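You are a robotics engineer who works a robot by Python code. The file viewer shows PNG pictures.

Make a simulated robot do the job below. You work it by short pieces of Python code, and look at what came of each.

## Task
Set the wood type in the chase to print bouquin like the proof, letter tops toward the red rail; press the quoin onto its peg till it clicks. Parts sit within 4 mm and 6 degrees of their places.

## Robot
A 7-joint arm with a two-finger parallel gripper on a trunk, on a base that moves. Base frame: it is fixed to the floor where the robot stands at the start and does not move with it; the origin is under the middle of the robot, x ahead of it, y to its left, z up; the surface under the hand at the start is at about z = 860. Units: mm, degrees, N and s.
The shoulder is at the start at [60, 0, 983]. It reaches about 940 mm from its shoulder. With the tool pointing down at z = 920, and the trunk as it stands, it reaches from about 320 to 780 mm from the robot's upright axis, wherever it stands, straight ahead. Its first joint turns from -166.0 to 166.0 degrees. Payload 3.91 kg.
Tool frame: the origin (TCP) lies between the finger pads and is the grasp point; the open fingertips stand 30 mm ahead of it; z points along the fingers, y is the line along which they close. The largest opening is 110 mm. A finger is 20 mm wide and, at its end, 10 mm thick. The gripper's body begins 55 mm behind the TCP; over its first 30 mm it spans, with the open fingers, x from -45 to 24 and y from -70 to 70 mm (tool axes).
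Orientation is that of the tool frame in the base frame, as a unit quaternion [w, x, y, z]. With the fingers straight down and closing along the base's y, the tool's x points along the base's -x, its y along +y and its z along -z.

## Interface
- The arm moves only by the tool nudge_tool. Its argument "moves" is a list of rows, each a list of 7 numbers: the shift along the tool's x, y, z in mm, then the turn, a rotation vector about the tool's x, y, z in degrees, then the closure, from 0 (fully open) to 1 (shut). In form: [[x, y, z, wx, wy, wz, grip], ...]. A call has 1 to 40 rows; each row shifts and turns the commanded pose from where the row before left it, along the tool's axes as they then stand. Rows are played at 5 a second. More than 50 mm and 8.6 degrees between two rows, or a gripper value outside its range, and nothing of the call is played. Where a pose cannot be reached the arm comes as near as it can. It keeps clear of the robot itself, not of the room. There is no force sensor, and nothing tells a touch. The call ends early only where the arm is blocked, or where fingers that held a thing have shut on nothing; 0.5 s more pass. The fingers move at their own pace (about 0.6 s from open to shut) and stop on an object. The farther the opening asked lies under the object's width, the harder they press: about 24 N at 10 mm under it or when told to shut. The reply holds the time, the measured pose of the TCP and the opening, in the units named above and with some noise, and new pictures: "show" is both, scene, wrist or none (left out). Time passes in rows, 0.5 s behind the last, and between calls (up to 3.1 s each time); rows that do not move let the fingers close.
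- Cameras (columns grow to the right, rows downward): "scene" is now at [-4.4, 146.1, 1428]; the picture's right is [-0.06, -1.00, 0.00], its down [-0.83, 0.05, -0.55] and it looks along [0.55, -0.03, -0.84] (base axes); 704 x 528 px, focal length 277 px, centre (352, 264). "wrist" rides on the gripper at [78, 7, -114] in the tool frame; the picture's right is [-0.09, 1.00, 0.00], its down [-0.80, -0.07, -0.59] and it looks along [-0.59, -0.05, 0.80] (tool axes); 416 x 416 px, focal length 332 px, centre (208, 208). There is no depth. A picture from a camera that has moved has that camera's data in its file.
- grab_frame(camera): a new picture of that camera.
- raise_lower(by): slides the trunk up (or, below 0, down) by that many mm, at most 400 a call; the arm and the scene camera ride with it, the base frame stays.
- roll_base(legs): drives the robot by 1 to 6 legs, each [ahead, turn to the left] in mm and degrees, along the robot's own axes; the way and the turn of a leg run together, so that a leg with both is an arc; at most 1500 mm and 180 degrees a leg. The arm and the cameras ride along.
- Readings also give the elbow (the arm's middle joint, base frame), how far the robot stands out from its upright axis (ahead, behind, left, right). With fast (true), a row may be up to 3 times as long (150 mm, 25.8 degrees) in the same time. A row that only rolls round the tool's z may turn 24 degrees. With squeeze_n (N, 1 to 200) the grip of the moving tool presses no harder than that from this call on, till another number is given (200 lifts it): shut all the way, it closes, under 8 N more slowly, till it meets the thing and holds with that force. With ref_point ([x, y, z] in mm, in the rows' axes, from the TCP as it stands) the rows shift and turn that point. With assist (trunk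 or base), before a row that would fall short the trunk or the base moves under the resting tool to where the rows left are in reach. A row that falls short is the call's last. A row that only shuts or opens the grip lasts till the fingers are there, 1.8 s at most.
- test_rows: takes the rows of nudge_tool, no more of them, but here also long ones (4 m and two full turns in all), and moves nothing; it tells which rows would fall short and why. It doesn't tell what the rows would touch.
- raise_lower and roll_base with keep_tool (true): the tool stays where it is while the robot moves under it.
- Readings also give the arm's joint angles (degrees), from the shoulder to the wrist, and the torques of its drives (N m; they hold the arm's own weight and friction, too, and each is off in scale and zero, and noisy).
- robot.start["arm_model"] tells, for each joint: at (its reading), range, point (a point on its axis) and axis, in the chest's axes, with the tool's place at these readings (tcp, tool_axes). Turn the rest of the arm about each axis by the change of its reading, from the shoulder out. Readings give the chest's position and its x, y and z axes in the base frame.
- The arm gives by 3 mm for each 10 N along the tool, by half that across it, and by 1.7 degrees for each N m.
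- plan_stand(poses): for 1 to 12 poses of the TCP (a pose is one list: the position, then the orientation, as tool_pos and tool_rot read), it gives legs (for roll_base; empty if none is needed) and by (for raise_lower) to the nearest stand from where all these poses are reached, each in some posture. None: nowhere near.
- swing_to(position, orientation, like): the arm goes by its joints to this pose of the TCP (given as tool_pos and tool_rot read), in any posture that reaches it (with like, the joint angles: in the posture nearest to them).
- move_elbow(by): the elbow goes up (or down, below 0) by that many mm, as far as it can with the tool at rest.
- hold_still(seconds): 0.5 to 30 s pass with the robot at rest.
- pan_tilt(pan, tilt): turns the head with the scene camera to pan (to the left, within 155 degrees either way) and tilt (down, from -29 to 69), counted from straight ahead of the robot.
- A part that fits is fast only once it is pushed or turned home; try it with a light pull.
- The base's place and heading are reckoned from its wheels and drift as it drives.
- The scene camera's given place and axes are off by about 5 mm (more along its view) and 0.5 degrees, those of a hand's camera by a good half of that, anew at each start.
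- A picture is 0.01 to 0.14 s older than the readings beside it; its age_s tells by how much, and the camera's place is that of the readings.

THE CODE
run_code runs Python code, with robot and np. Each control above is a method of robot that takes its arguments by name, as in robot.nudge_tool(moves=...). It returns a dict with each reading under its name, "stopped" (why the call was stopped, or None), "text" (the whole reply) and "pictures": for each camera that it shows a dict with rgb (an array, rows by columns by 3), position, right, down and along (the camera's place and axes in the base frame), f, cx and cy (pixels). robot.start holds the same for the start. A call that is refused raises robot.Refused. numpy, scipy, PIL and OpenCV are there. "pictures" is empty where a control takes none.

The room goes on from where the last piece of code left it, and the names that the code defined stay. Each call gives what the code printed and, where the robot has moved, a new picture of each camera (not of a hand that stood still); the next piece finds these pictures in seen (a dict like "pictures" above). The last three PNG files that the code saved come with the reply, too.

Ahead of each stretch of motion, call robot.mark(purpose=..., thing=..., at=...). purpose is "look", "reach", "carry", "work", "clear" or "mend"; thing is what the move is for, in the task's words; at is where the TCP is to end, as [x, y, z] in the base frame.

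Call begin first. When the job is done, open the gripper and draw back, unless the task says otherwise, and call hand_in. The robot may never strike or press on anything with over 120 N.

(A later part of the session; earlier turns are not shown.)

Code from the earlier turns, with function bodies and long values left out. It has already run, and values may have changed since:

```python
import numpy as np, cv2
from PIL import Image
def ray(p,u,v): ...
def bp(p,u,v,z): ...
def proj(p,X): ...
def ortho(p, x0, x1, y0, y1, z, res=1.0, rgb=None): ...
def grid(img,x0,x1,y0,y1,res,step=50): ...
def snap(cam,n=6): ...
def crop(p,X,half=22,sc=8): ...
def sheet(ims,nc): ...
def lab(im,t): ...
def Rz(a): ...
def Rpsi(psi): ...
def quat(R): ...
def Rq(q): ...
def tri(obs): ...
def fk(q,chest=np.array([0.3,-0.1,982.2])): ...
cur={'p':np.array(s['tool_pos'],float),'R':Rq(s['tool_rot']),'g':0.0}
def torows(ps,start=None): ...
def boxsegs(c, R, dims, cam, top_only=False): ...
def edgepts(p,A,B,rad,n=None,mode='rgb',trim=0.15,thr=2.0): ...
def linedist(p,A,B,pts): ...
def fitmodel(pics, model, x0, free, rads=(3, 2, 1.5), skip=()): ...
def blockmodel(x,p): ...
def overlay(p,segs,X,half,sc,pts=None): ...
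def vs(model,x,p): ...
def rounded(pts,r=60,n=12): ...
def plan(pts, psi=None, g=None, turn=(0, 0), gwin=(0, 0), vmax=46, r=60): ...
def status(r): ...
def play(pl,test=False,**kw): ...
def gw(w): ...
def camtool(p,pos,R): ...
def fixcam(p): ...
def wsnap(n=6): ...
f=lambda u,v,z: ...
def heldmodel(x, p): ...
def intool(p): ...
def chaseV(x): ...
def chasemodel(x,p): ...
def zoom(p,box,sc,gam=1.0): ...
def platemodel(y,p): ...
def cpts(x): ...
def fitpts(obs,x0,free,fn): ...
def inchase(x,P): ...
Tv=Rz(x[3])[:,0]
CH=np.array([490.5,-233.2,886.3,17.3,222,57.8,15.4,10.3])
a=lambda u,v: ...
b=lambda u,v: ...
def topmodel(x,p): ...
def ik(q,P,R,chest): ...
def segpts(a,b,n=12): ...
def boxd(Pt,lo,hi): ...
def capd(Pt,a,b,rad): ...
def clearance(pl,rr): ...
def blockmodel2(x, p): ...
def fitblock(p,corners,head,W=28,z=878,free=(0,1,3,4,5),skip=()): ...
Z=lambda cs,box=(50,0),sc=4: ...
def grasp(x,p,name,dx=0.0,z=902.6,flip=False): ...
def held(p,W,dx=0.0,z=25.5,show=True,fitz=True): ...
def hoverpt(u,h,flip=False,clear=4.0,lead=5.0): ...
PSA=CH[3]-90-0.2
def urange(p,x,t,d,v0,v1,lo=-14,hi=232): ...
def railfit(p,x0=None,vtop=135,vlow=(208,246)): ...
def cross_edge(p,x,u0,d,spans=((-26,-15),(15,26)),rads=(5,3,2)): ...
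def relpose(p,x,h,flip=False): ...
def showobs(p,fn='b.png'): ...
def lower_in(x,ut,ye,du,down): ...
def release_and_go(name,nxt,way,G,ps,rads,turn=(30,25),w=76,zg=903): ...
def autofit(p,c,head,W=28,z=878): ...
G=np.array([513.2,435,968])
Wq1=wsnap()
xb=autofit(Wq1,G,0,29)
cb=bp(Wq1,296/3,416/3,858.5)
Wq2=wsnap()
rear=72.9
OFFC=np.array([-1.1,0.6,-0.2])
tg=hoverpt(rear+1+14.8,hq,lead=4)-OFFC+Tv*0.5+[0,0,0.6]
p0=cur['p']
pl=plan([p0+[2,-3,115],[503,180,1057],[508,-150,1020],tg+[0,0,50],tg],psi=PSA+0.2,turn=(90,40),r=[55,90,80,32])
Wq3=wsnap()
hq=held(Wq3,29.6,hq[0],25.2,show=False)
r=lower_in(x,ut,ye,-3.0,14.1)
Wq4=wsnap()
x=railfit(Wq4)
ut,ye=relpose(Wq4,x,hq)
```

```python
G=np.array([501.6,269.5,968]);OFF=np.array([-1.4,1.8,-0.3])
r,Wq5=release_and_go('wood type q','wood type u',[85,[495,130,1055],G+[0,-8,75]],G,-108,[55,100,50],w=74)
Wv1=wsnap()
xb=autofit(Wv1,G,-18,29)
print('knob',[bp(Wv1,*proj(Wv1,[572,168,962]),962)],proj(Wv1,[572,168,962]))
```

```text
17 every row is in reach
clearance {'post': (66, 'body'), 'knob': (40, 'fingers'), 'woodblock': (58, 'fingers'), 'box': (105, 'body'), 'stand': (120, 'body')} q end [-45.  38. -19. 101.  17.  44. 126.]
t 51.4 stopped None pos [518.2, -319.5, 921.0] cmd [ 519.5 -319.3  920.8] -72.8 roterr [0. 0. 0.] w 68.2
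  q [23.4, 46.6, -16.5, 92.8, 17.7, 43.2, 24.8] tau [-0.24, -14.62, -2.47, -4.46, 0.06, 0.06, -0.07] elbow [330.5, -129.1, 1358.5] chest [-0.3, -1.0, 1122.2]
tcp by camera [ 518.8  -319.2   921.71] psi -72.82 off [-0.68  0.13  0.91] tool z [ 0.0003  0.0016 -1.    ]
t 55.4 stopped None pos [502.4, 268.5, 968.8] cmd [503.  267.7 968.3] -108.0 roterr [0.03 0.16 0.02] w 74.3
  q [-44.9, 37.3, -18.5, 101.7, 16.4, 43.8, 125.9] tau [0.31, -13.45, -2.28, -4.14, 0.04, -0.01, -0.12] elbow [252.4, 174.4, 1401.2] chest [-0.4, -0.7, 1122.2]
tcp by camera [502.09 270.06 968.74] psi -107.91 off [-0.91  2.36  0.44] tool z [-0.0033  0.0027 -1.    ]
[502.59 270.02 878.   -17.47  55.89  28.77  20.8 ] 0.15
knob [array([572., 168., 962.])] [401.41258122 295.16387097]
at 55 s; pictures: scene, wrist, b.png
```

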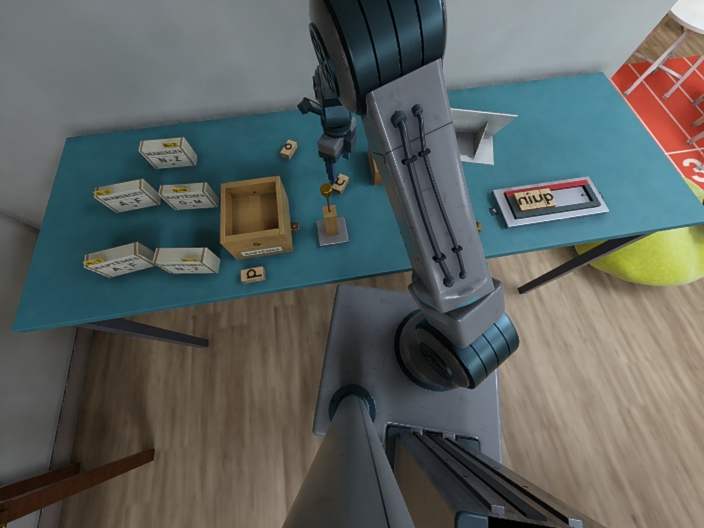

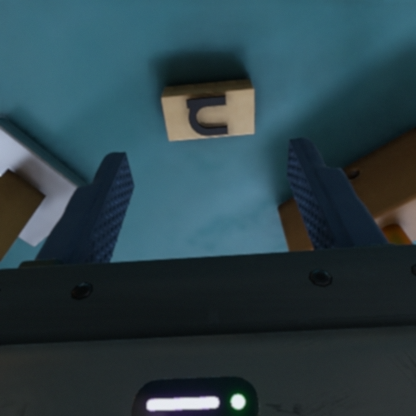

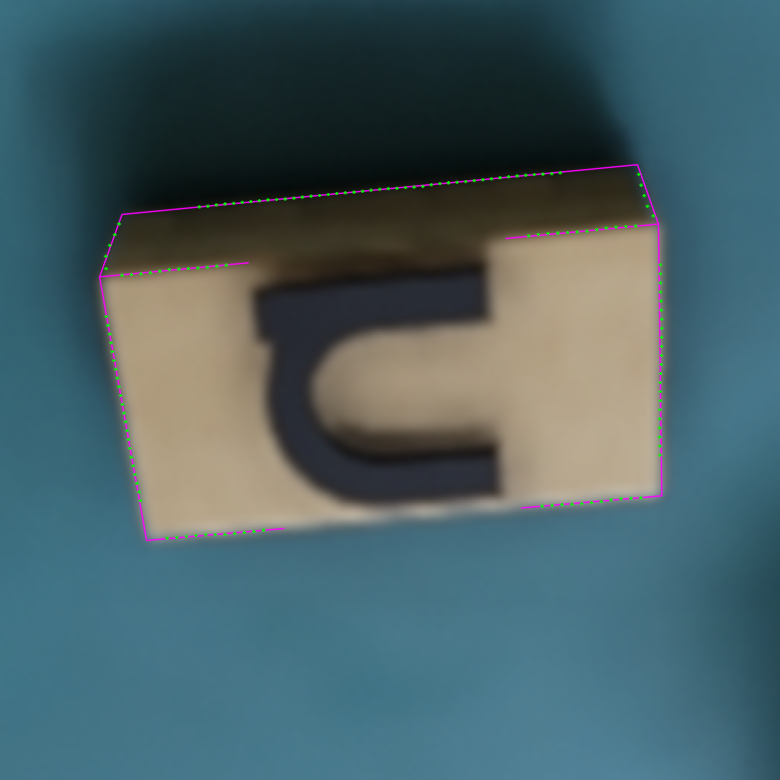

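```python
r=grasp(xb,Wv1,'wood type u',dx=-0.5,z=902.8)
Wv2=wsnap();hv=held(Wv2,29,0,25.2,show=False)
assert 53.5<r['width']<56.5 and abs(hv[0])<3.5
rear=104.3
tg=hoverpt(rear+1+14.5,hv,lead=4)-OFFC+Tv*1.1+[0,0,0.3]
robot.mark(purpose='carry',thing='wood type u',at=[float(v) for v in chaseV(CH)(rear+15.5,0,-35)])
p0=cur['p']
pl=plan([p0+[-2,-2,140],[492,120,1057],[512,-190,1020],tg+[0,0,50],tg],psi=PSA+0.2,turn=(70,40),r=[55,90,80,32])
print(len(pl),play(pl,test=True));assert clearance(pl,r)>12
r=play(pl+[pl[-1]])
Wv3=wsnap()
x=railfit(Wv3);hv=held(Wv3,29,hv[0],25.2,show=False);ut,ye=relpose(Wv3,x,hv)
print('q rear',cross_edge(Wv3,x,104.3,-9,rads=(2.5,2)))
showobs(Wv3)
```

```text
every row is in reach
clearance {'post': (66, 'body'), 'knob': (26, 'body'), 'woodblock': (48, 'body'), 'box': (90, 'body'), 'stand': (158, 'body')} q end [-43.  44. -16. 102.  19.  36. 124.]
t 57.1 stopped None pos [504.7, 269.7, 903.9] cmd [503.7 268.1 902.4] -107.5 roterr [ 0.09  0.07 -0.1 ] w 55.4
  q [-43.0, 44.3, -16.0, 101.9, 19.1, 36.5, 123.4] tau [0.18, -13.48, -2.44, -4.18, 0.03, 0.06, -0.09] elbow [280.9, 192.2, 1368.4] chest [-0.3, -0.8, 1122.2]
tcp by camera [503.26 269.23 902.4 ] psi -107.56 off [-0.4   1.09  0.04] tool z [-0.003   0.0031 -1.    ]
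held [-1.17  0.08 25.2   0.22 56.38 28.58 20.71  0.    0.  ] 0.21
19 every row is in reach
clearance {'post': (66, 'body'), 'knob': (32, 'body'), 'woodblock': (59, 'fingers'), 'box': (91, 'body'), 'stand': (118, 'body')} q end [ 25.  49. -18.  86.  18.  48.  24.]
t 61.5 stopped None pos [528.6, -350.5, 936.0] cmd [ 529.1 -350.6  934.6] -72.7 roterr [-0.04 -0.25 -0.05] w 55.4
  q [26.0, 48.2, -16.7, 86.2, 16.7, 47.9, 24.2] tau [-0.74, -15.27, -2.47, -4.33, 0.01, 0.09, -0.03] elbow [331.0, -145.6, 1348.3] chest [-0.5, -1.1, 1122.0]
tcp by camera [ 528.1  -350.89  935.  ] psi -72.84 off [-1.02 -0.34  0.4 ] tool z [ 0.0022 -0.0018 -1.    ]
rails dt,dhead,dz,dD [ 0.98 -0.03  0.1   0.39] 0.1
held [-0.71  0.1  25.2   0.17 56.02 28.92 18.75  0.    0.  ] 0.57
block bottom centre (u,t,dz) [124.36   0.15   4.81] left face 109.9 yaw err -0.28
q rear [104.52   0.08]
at 61 s; pictures: scene, wrist, b.png
```

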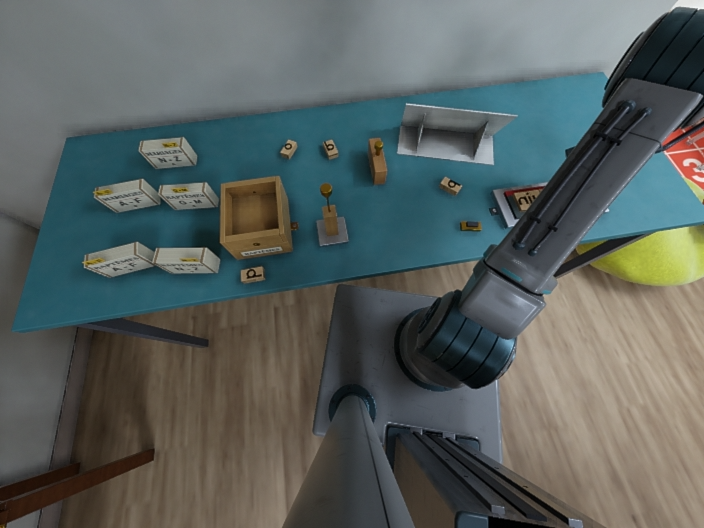

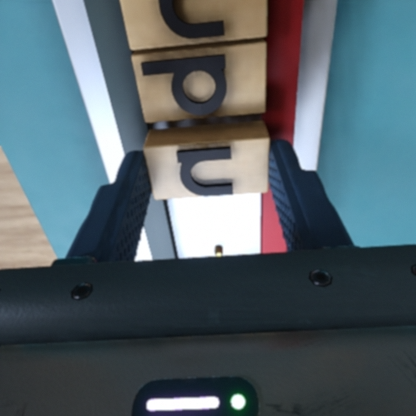

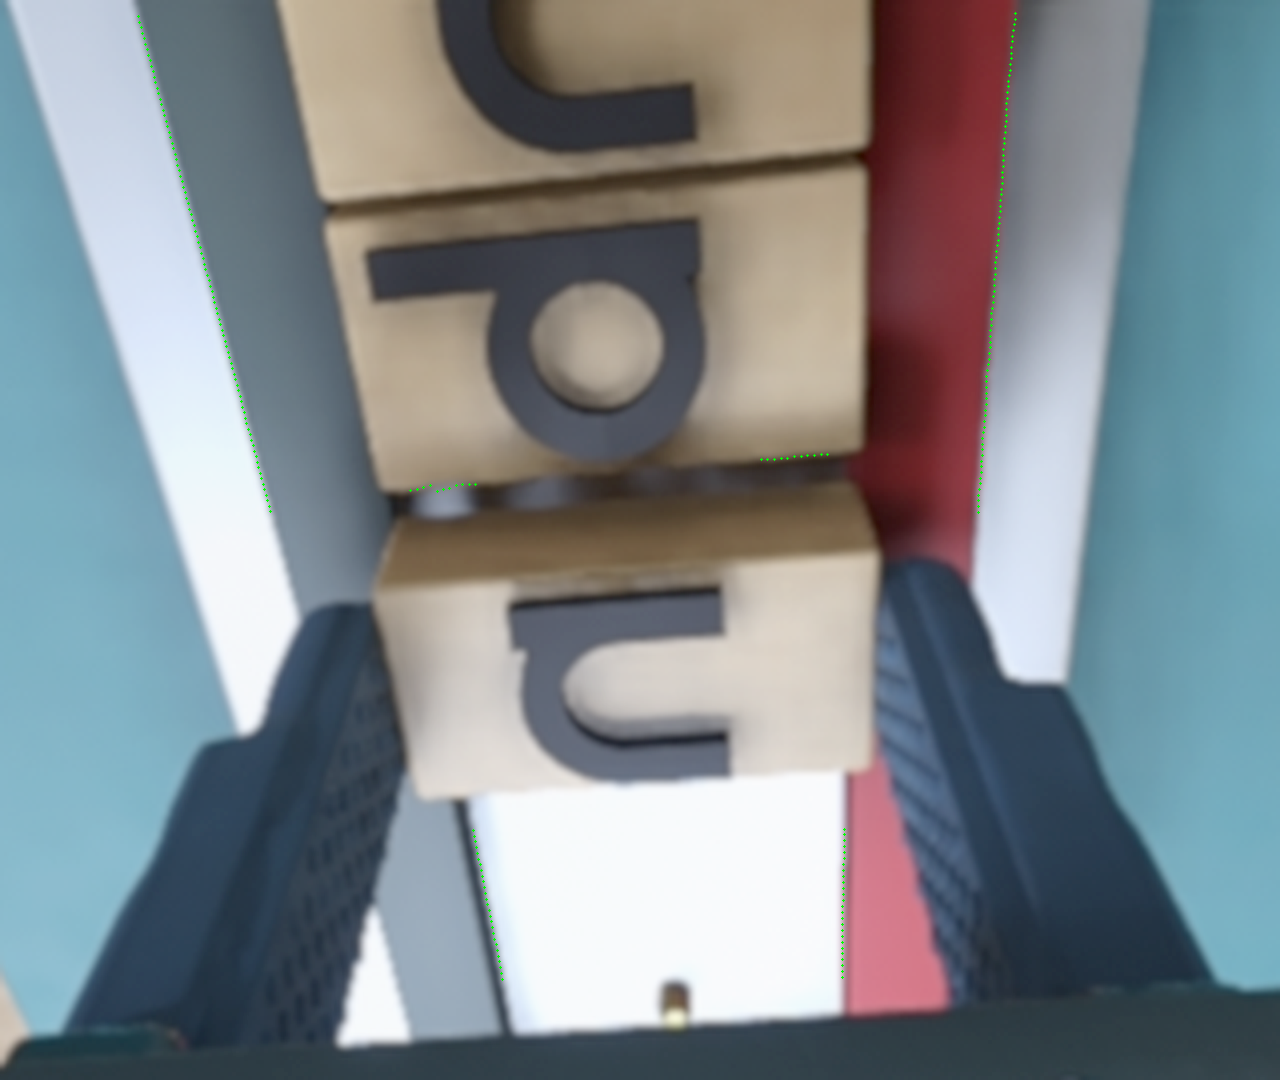

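```python
print('peg front edge',inchase(x,bp(Wv3,50+675/4,981/4,x[2]-9.5)).round(1),'dia',np.linalg.norm(bp(Wv3,50+661/4,995/4,x[2]-9.5)-bp(Wv3,50+689/4,993/4,x[2]-9.5)))
r=lower_in(x,ut,ye,-4.8,13.9)
Wv4=wsnap();x=railfit(Wv4);ut,ye=relpose(Wv4,x,hv)
print('tips over rail',(Wv4['tcp'][2]-x[2]-31.94).round(2))
showobs(Wv4)
```

```text
peg front edge [202.7   0.4  -9.5] dia 4.8495957415245625
t 62.7 stopped None pos [528.2, -344.8, 921.4] cmd [ 527.6 -346.   920.7] -72.4 roterr [-0.07 -0.09  0.08] w 55.4
  q [25.8, 49.0, -16.2, 87.4, 17.0, 45.9, 23.9] tau [-1.27, -15.07, -2.52, -4.41, 0.05, 0.15, -0.08] elbow [333.4, -146.4, 1346.0] chest [-0.3, -1.1, 1122.0]
tcp by camera [ 526.22 -345.25  921.57] psi -72.43 off [-1.34  0.77  0.87] tool z [-0.0007 -0.0007 -1.    ]
rails dt,dhead,dz,dD [ 1.02 -0.05  0.07  0.32] 0.16
block bottom centre (u,t,dz) [118.32  -0.06  -8.6 ] left face 103.87 yaw err 0.16
tips over rail 3.26
at 63 s; pictures: scene, wrist, b.png
```

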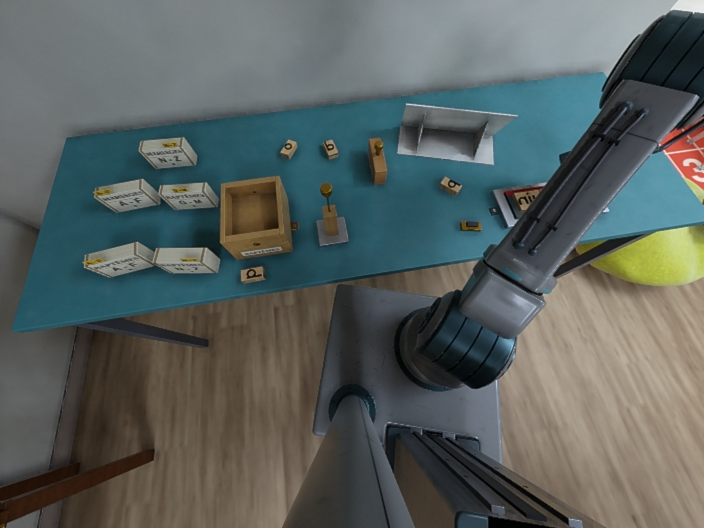

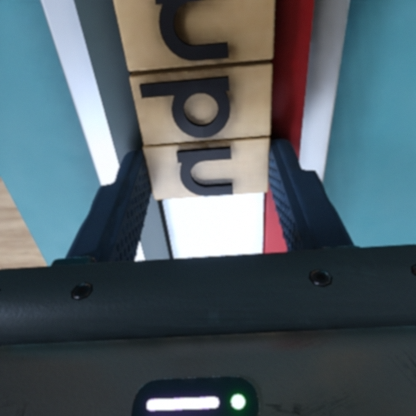

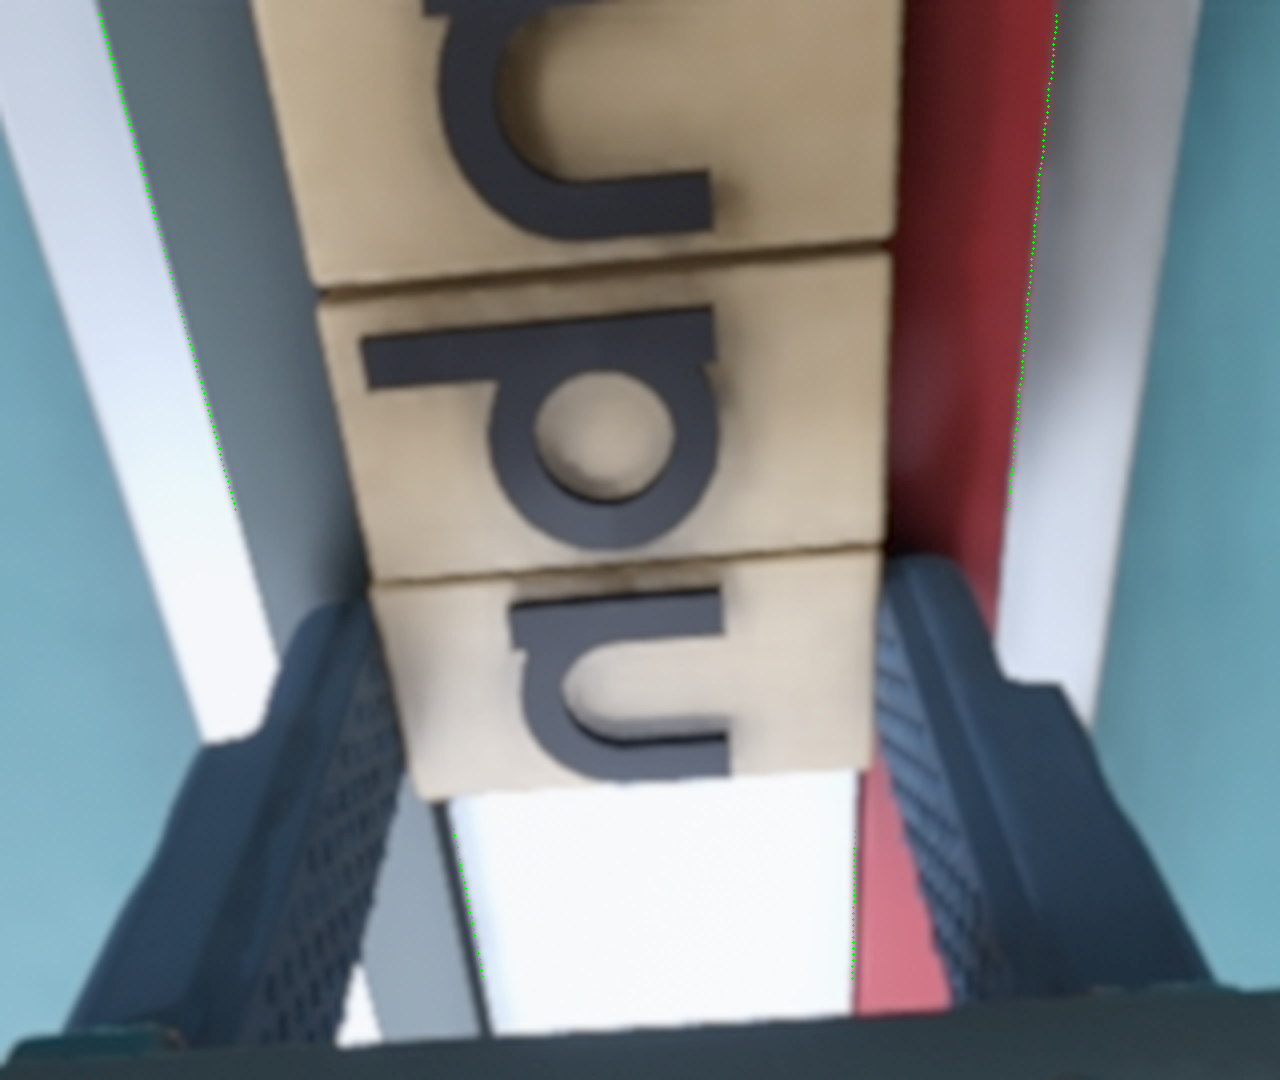

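```python
G=np.array([611.3,450.3,965]);OFF=np.array([-1.2,1.6,0.2])
r,Wv5=release_and_go('wood type u','wood type o',[85,[560,160,1065],G+[-5,-25,55]],G,76,[55,120,40],w=74)
Wo1=wsnap()
xb=autofit(Wo1,G,166,28)
S5=snap('scene',10)
Image.fromarray(zoom(S5,(440,150,620,250),8)).save('a.png')
```

```text
21 every row is in reach
clearance {'post': (97, 'upper'), 'knob': (39, 'fingers'), 'woodblock': (86, 'fingers'), 'box': (116, 'fingers'), 'stand': (91, 'fingers')} q end [-33.  69.  19.  38. -18.  75. -31.]
t 63.3 stopped None pos [528.3, -344.7, 921.3] cmd [ 527.6 -346.   920.7] -72.4 roterr [-0.07 -0.09  0.08] w 68.2
  q [25.8, 49.1, -16.2, 87.3, 17.0, 46.0, 23.9] tau [-0.25, -15.32, -2.76, -4.63, 0.0, 0.08, -0.1] elbow [333.4, -146.4, 1346.0] chest [-0.3, -1.1, 1122.0]
tcp by camera [ 526.29 -345.15  921.47] psi -72.43 off [-1.27  0.86  0.77] tool z [-0.001  -0.0007 -1.    ]
t 68.1 stopped None pos [611.2, 448.0, 966.1] cmd [612.5 448.7 964.8] 76.0 roterr [-0.09 -0.07  0.19] w 74.1
  q [-33.4, 68.1, 18.2, 39.2, -17.7, 74.4, -30.9] tau [0.11, -18.8, 1.22, -5.26, 0.1, -0.02, -0.07] elbow [360.9, 211.2, 1228.0] chest [-0.4, -0.8, 1122.0]
tcp by camera [611.97 451.11 964.53] psi 76.12 off [-0.53  2.41 -0.27] tool z [ 0.0025 -0.0035 -1.    ]
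[612.47 453.1  878.   166.14  56.06  28.18  18.55] 0.14
at 68 s; pictures: scene, wrist, b.png, a.png
```

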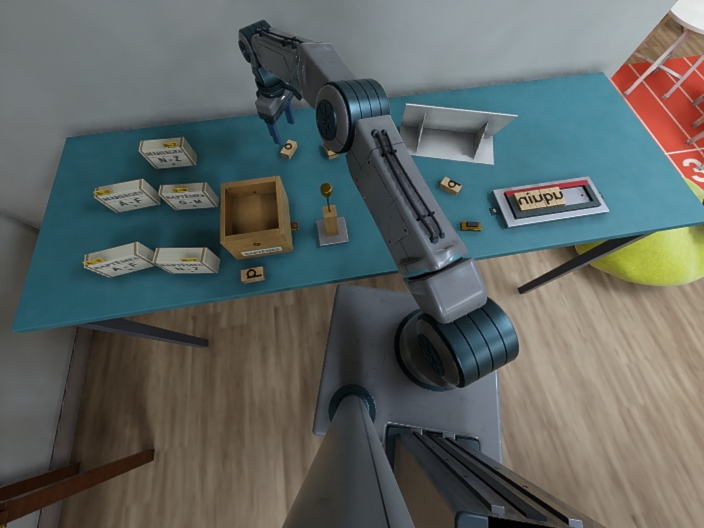

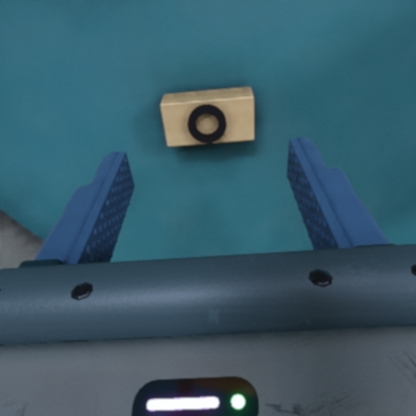

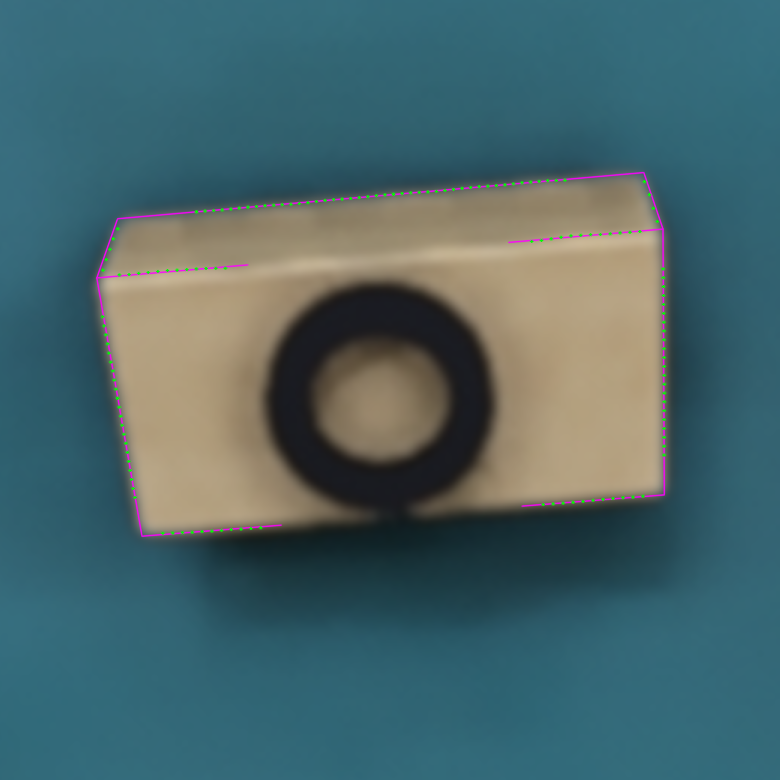

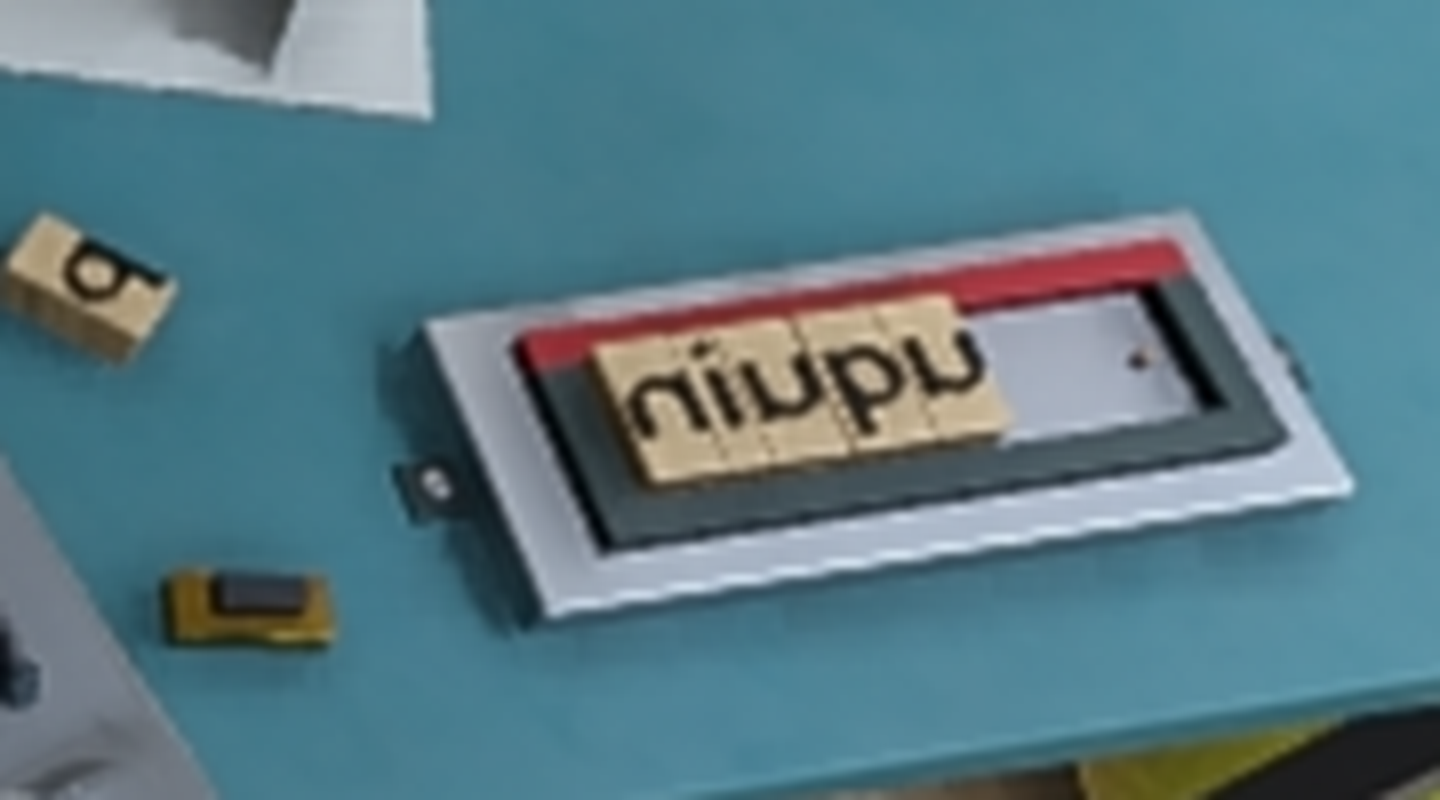

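```python
r=grasp(xb,Wo1,'wood type o',dx=0.0,z=902.6)
Wo2=wsnap();ho=held(Wo2,28,0,25.2,show=False)
assert 53.5<r['width']<56.5 and abs(ho[0])<3.5
rear=133.0
tg=hoverpt(rear+1+14,ho,lead=3.5)-OFFC+Tv*1.1+[0,0,0.3]
robot.mark(purpose='carry',thing='wood type o',at=[float(v) for v in chaseV(CH)(rear+13,0,-35)])
p0=cur['p']
pl=plan([p0+[-6,-8,110],[560,180,1065],[545,-200,1025],tg+[0,0,50],tg],psi=PSA+0.3,turn=(35,40),r=[55,90,80,32])
print(len(pl),play(pl,test=True));assert clearance(pl,r)>20
r=play(pl+[pl[-1]])
Wo3=wsnap()
x=railfit(Wo3);ho=held(Wo3,28,ho[0],25.2,show=False);ut,ye=relpose(Wo3,x,ho)
print('u rear',cross_edge(Wo3,x,133,-9,rads=(2.5,2)))
showobs(Wo3)
```

```text
every row is in reach
clearance {'post': (65, 'fore'), 'knob': (171, 'cam'), 'woodblock': (171, 'cam'), 'box': (106, 'body'), 'stand': (246, 'cam')} q end [-34.  74.  18.  38. -18.  70. -31.]
t 69.8 stopped None pos [612.9, 451.4, 904.2] cmd [613.  450.7 902.9] 76.1 roterr [-0.09 -0.07 -0.1 ] w 55.1
  q [-33.7, 73.1, 17.5, 39.0, -18.0, 69.6, -30.6] tau [-0.74, -18.77, 1.55, -5.44, 0.02, 0.12, -0.07] elbow [364.7, 217.5, 1195.9] chest [-0.3, -0.7, 1122.0]
tcp by camera [612.72 452.36 903.18] psi 75.94 off [-0.28  1.66  0.31] tool z [ 0.0011 -0.0024 -1.    ]
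held [-0.13  0.2  25.2  -0.11 55.19 28.1  18.51  0.    0.  ] 0.09
23 every row is in reach
clearance {'post': (82, 'fore'), 'knob': (41, 'fingers'), 'woodblock': (89, 'fingers'), 'box': (106, 'body'), 'stand': (91, 'body')} q end [ 29.  51. -16.  80.  16.  51.  24.]
t 75.0 stopped None pos [537.4, -376.3, 936.8] cmd [ 537.7 -378.   934.6] -72.6 roterr [-0.16 -0.02  0.01] w 55.1
  q [28.0, 51.2, -16.9, 79.8, 16.9, 51.3, 23.1] tau [-0.59, -16.29, -2.88, -4.77, -0.01, 0.04, -0.06] elbow [336.7, -159.0, 1331.5] chest [-0.5, -0.9, 1122.0]
tcp by camera [ 536.65 -376.97  936.4 ] psi -72.74 off [-1.01  1.03  1.8 ] tool z [-0.0002 -0.0009 -1.    ]
rails dt,dhead,dz,dD [ 1.11 -0.12  0.62  0.32] 0.1
held [-0.37  0.16 25.2  -0.38 55.78 27.32 19.45  0.    0.  ] 0.49
block bottom centre (u,t,dz) [151.39   0.66   5.68] left face 137.73 yaw err 0.46
u rear [131.88  -0.32]
at 75 s; pictures: scene, wrist, b.png
```

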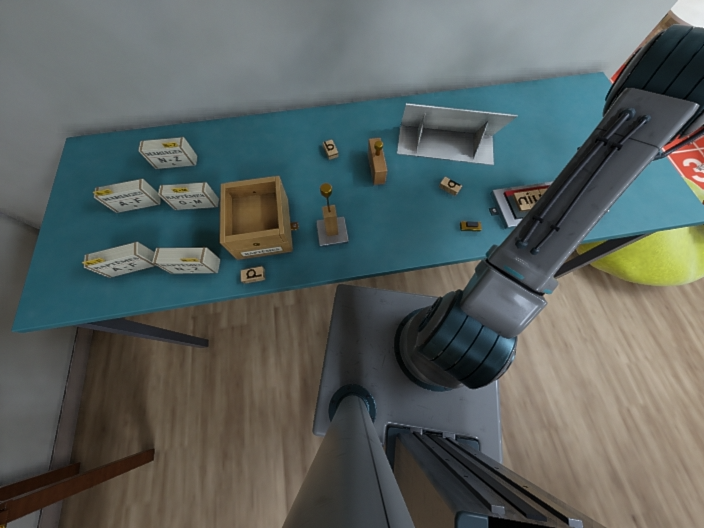

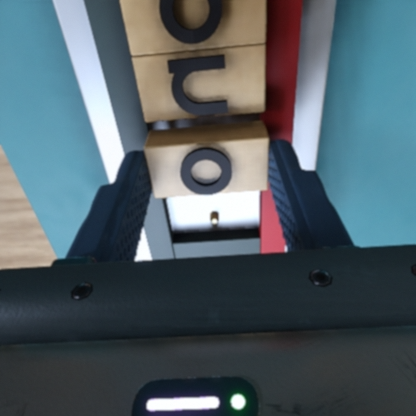

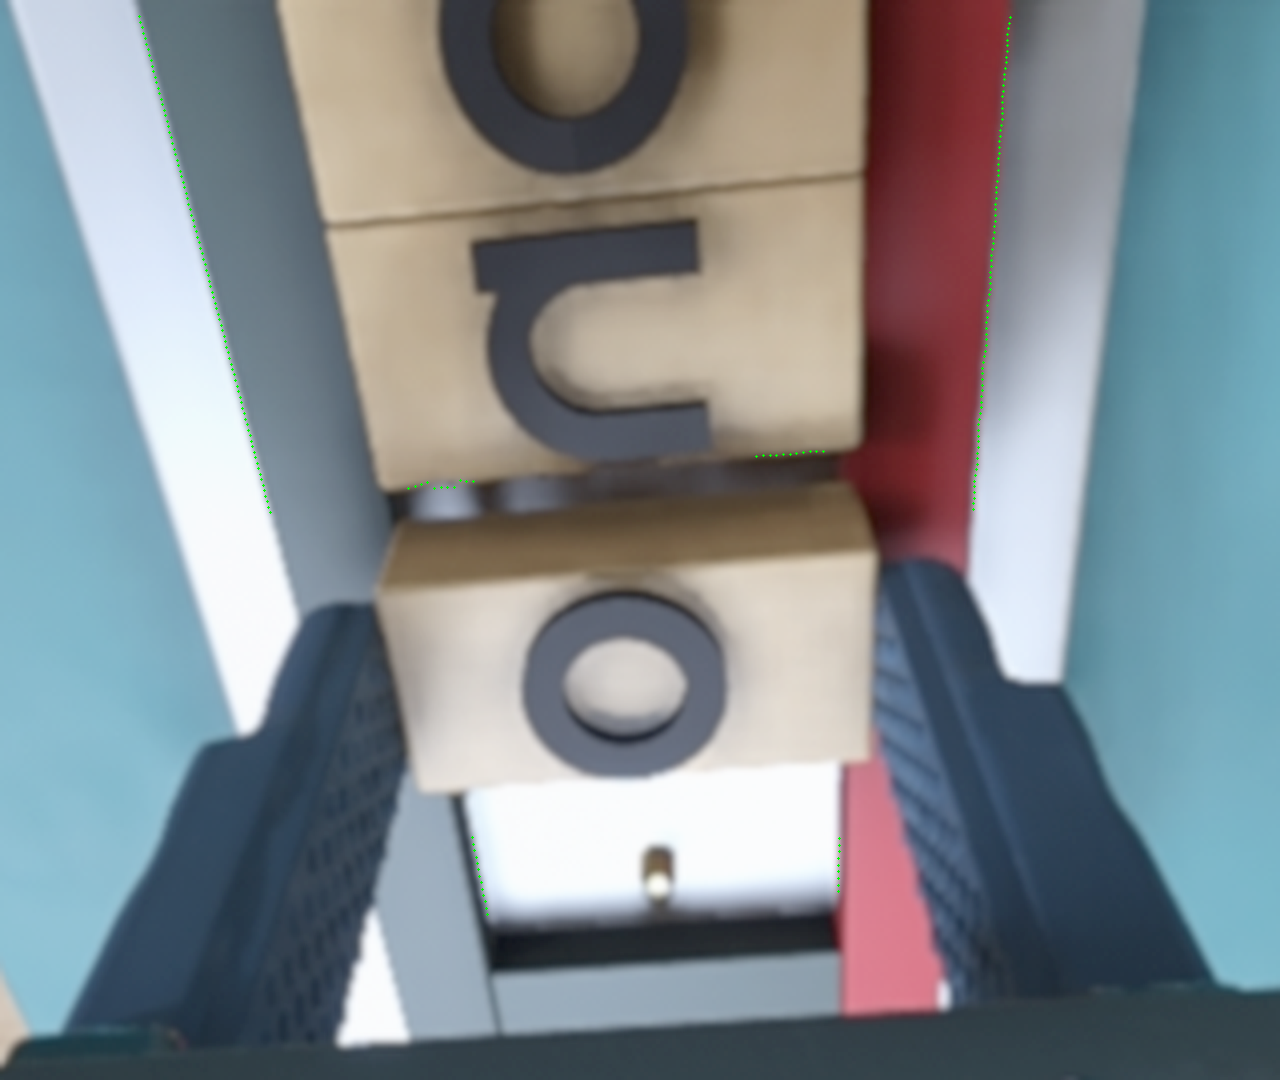

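```python
print('right rail top edge',cross_edge(Wo3,x,219.5,0,spans=((-26,-5),(5,26))),'peg front',inchase(x,bp(Wo3,50+657/4,846/4,x[2]-9.5)).round(1),'peg tip',[inchase(x,bp(Wo3,50+659/4,906/4,x[2]-d)).round(1) for d in (0,2,4)],'rail foot',[inchase(x,bp(Wo3,50+660/4,925/4,x[2]-d)).round(1) for d in (9,10,11)])
r=lower_in(x,ut,ye,-6.4,14.3)
Wo4=wsnap();x=railfit(Wo4);ut,ye=relpose(Wo4,x,ho)
print('tips over rail',(Wo4['tcp'][2]-x[2]-31.94).round(2),'right rail',cross_edge(Wo4,x,219.5,0,spans=((-26,-5),(5,26))))
showobs(Wo4)
```

```text
right rail top edge [218.03  -0.05] peg front [201.4   0.2  -9.5] peg tip [array([205.9,   0. ,   0. ]), array([207.6,  -0.1,  -2. ]), array([209.3,  -0.2,  -4. ])] rail foot [array([217.5,  -0.5,  -9. ]), array([218.4,  -0.6, -10. ]), array([219.2,  -0.6, -11. ])]
t 76.4 stopped None pos [533.5, -371.5, 921.7] cmd [ 535.1 -372.1  920.3] -73.1 roterr [-0.16 -0.02 -0.1 ] w 55.1
  q [27.6, 51.8, -16.7, 81.5, 17.3, 49.1, 23.4] tau [0.11, -15.27, -2.8, -4.49, 0.03, 0.0, -0.16] elbow [338.0, -158.5, 1327.7] chest [-0.3, -1.0, 1122.0]
tcp by camera [ 533.49 -369.76  922.51] psi -73.17 off [-1.65  2.32  2.21] tool z [-0.     -0.0024 -1.    ]
rails dt,dhead,dz,dD [ 0.82 -0.09  0.51  0.36] 0.11
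block bottom centre (u,t,dz) [143.64  -0.04  -8.1 ] left face 129.98 yaw err -0.01
Traceback (most recent call last):
  File "code43", line 5, in <module>
    print('tips over rail',(Wo4['tcp'][2]-x[2]-31.94).round(2),'right rail',cross_edge(Wo4,x,219.5,0,spans=((-26,-5),(5,26))))
                                                                            ~~~~~~~~~~^^^^^^^^^^^^^^^^^^^^^^^^^^^^^^^^^^^^^^^
  File "code29", line 21, in cross_edge
    y,e,ob=fitmodel([p],m,[u0,0],[0,1],rads=rads);p['railobs']=np.vstack([p['railobs']]+list(ob[0].values()));return y.round(2)
           ~~~~~~~~^^^^^^^^^^^^^^^^^^^^^^^^^^^^^^
  File "code9", line 60, in fitmodel
    sol=least_squares(res,x[free],loss='soft_l1',f_scale=0.4);x[free]=sol.x
  File "code9", line 59, in res
    return np.concatenate(r)
           ~~~~~~~~~~~~~~^^^
ValueError: need at least one array to concatenate
at 76 s; pictures: scene, wrist
```

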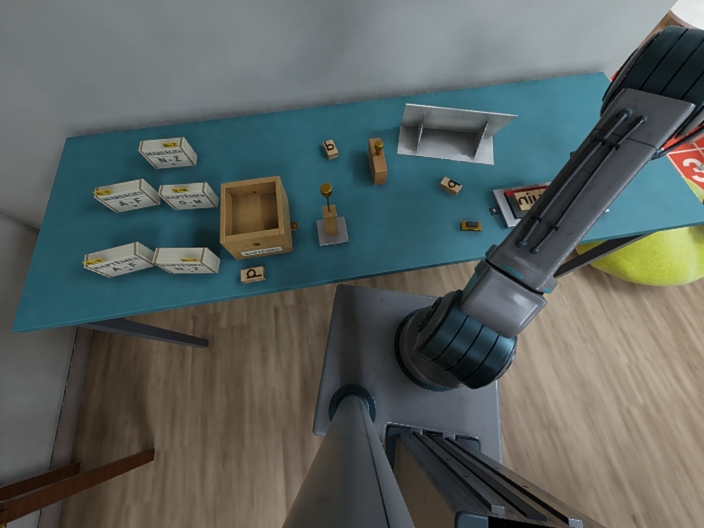

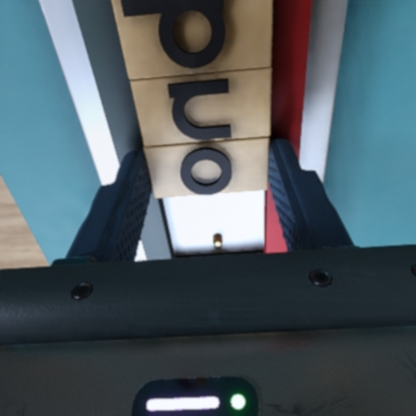

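```python
G=np.array([185.5,450,1000]);OFF=np.array([-1.2,1.6,0.0])
r,Wo5=release_and_go('wood type o','wood type b',[90,[430,-10,1130],[300,280,1175],G+[4,-8,95]],G,20,[55,130,110,60],w=74)
Wb1=wsnap()
xb=autofit(Wb1,G,-70,30)
Image.fromarray(zoom(Wb1,(0,0,416,280),3,0.8)).save('a.png')
```

```text
25 every row is in reach
clearance {'post': (43, 'fingers'), 'knob': (194, 'fingers'), 'woodblock': (200, 'fingers'), 'box': (37, 'fingers'), 'stand': (143, 'fingers')} q end [-52.  30.  28. 111. -20.  43.  71.]
t 77.0 stopped None pos [533.6, -371.9, 921.5] cmd [ 535.1 -372.1  920.3] -73.1 roterr [ 0.   0.  -0.1] w 68.3
  q [27.7, 51.9, -16.7, 81.4, 17.3, 49.2, 23.5] tau [-0.56, -16.16, -2.23, -4.8, 0.07, 0.03, -0.05] elbow [341.5, -158.6, 1327.0] chest [-0.3, -1.1, 1122.0]
tcp by camera [ 533.57 -370.19  922.25] psi -73.2 off [-1.57  1.88  1.95] tool z [-0.0008 -0.0017 -1.    ]
t 82.6 stopped None pos [186.6, 448.8, 1000.5] cmd [ 186.7  448.4 1000. ] 20.0 roterr [ 0.02 -0.11  0.15] w 73.9
  q [-51.9, 29.8, 28.2, 111.5, -20.1, 43.4, 71.6] tau [0.17, -11.55, 2.09, -4.1, 0.13, -0.04, -0.07] elbow [179.6, 184.7, 1436.6] chest [-0.5, -0.9, 1122.0]
tcp by camera [ 185.67  450.   1000.14] psi 19.95 off [-1.03  1.6   0.14] tool z [-0.0002  0.0012 -1.    ]
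[187.03 449.5  878.   -70.74  56.31  30.92  18.41] 0.13
at 83 s; pictures: scene, wrist, b.png, a.png
```

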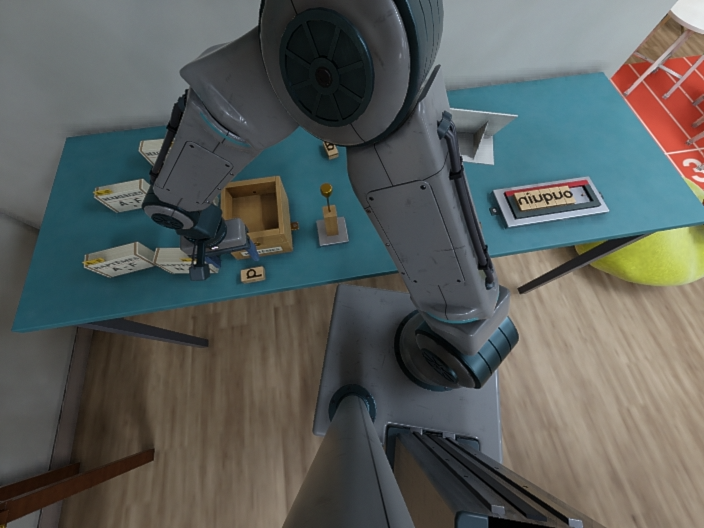

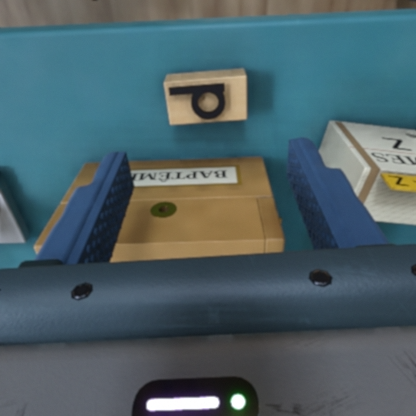

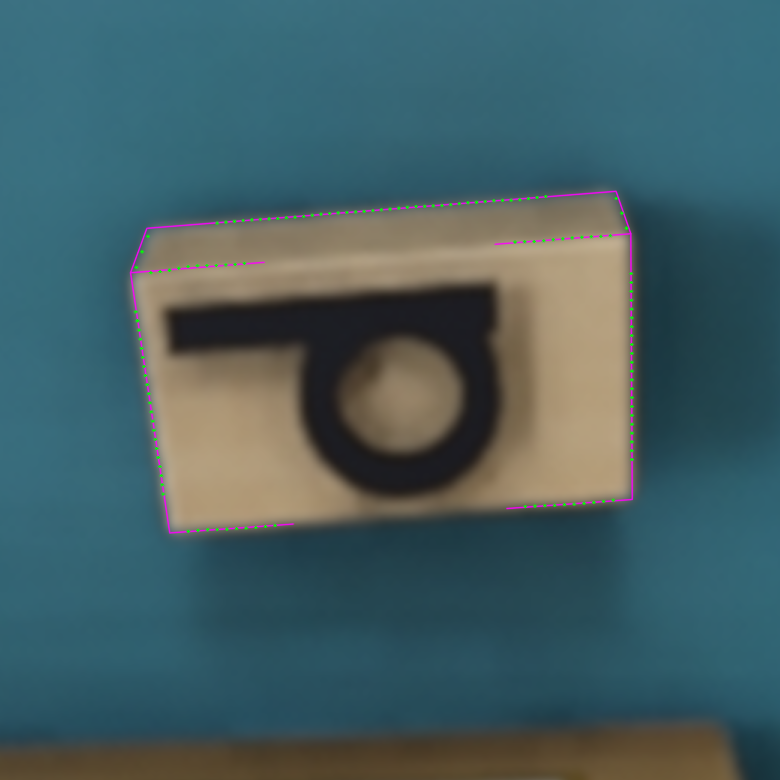

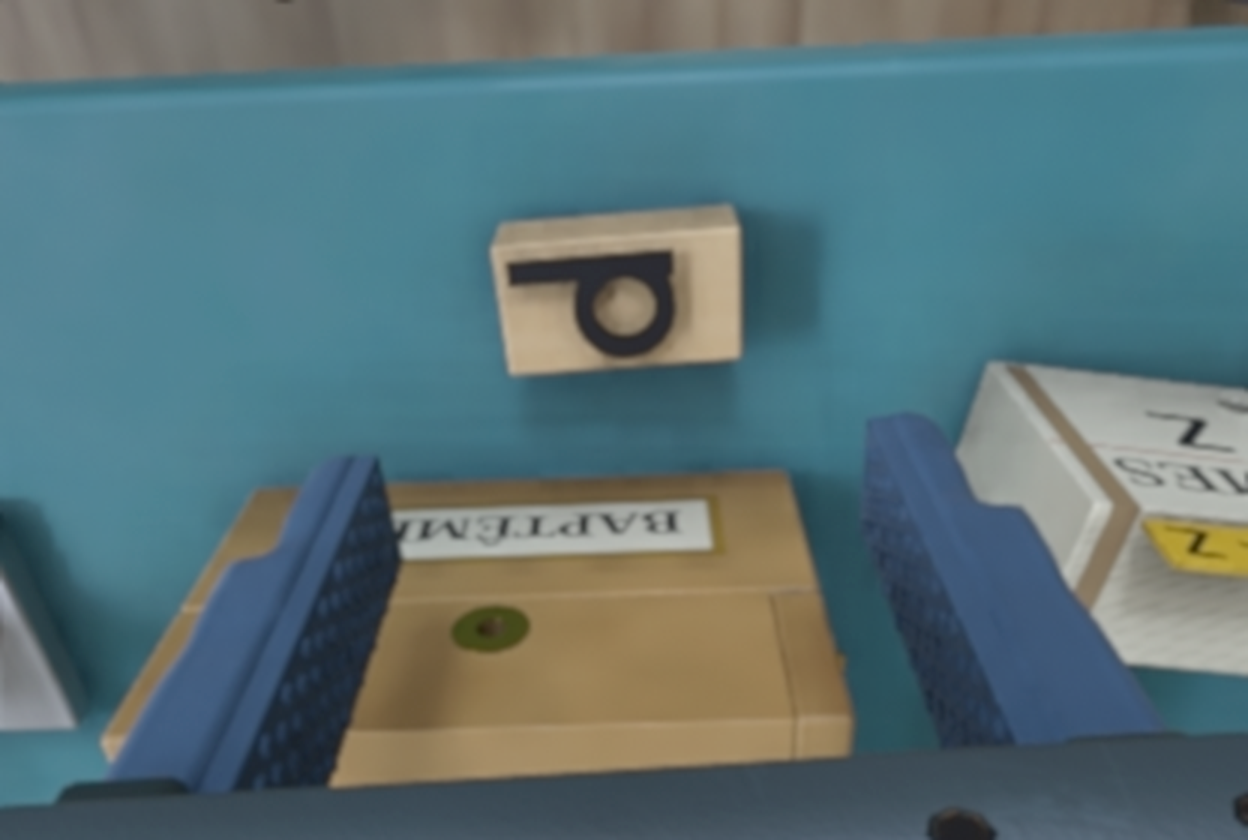

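```python
Rg=Rpsi(xb[3]+90)
ds=[(Rg.T@(bp(Wb1,u/3,v/3,z)-xb[:3])).round(1) for u,v,z in [(255,490,859),(786,470,859),(851,712,961),(102,738,961),(990,362,859)]];print(ds)
assert max(d[0] for d in ds[:4])<-51
r=grasp(xb,Wb1,'wood type b',dx=-2.0,z=903.0,flip=True)
Wb2=wsnap();hb=held(Wb2,30.8,-2,25.2,show=False)
assert 53.5<r['width']<56.5 and abs(hb[0]+2)<3
rear=158.0
tg=hoverpt(rear+15.4,hb,flip=True,lead=6.0)-OFFC+Tv*0.9+[0,0,-0.5]
p0=cur['p']
pl=plan([p0+[-3,-1,215],[300,280,1180],[440,-30,1130],tg+[0,0,70],tg],psi=PSA+180.2,turn=(130,45),r=[70,100,130,45])
t=play(pl,test=True);print(len(pl),t);assert t=='every row is in reach' and clearance(pl,r)>8
robot.mark(purpose='carry',thing='wood type b',at=[float(v) for v in chaseV(CH)(rear+13.4,0,-35)])
r=play(pl+[pl[-1]])
Wb3=wsnap()
Image.fromarray(zoom(Wb3,(50,0,370,270),4,0.7)).save('b.png')
```

```text
[array([ -51.7, -108. ,   19. ]), array([-56.7,  42.5,  19. ]), array([-56.7,  41.9, -83. ]), array([ -52.2, -109. ,  -83. ]), array([-29. ,  95.1,  19. ])]
every row is in reach
clearance {'post': (138, 'body'), 'knob': (379, 'body'), 'woodblock': (349, 'body'), 'box': (8, 'body'), 'stand': (519, 'body')} q end [-57.  40.  21. 113. -27.  31.  78.]
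t 84.4 stopped None pos [185.1, 448.7, 903.9] cmd [186.2 447.2 902.9] 19.3 roterr [-0.11 -0.02  0.33] w 55.1
  q [-56.7, 40.4, 22.1, 113.1, -27.8, 31.7, 78.6] tau [-0.88, -12.45, 2.16, -3.46, 0.1, 0.12, -0.11] elbow [194.7, 237.2, 1389.4] chest [0.3, 0.2, 1122.8]
tcp by camera [185.52 448.98 903.66] psi 19.31 off [-0.64  1.75  0.8 ] tool z [ 0.0009 -0.002  -1.    ]
held [-1.29  0.11 25.2   0.23 55.24 30.62 18.5   0.    0.  ] 0.07
28 every row is in reach
clearance {'post': (48, 'fingers'), 'knob': (209, 'fingers'), 'woodblock': (215, 'fingers'), 'box': (16, 'body'), 'stand': (146, 'body')} q end [  40.   54.   -0.   73.    0.   54. -147.]
t 90.6 stopped None pos [544.3, -405.9, 934.6] cmd [ 546.2 -406.   933.8] 107.3 roterr [ 0.18 -0.14 -0.31] w 55.1
  q [39.7, 53.8, -0.7, 72.8, 0.9, 53.5, -147.7] tau [-1.03, -17.15, -0.91, -5.01, 0.03, 0.07, -0.06] elbow [315.0, -209.3, 1317.4] chest [0.3, -0.1, 1122.8]
tcp by camera [ 545.05 -406.31  934.69] psi 106.9 off [-1.14 -0.26  0.89] tool z [ 0.0039  0.0029 -1.    ]
at 91 s; pictures: scene, wrist, b.png
```

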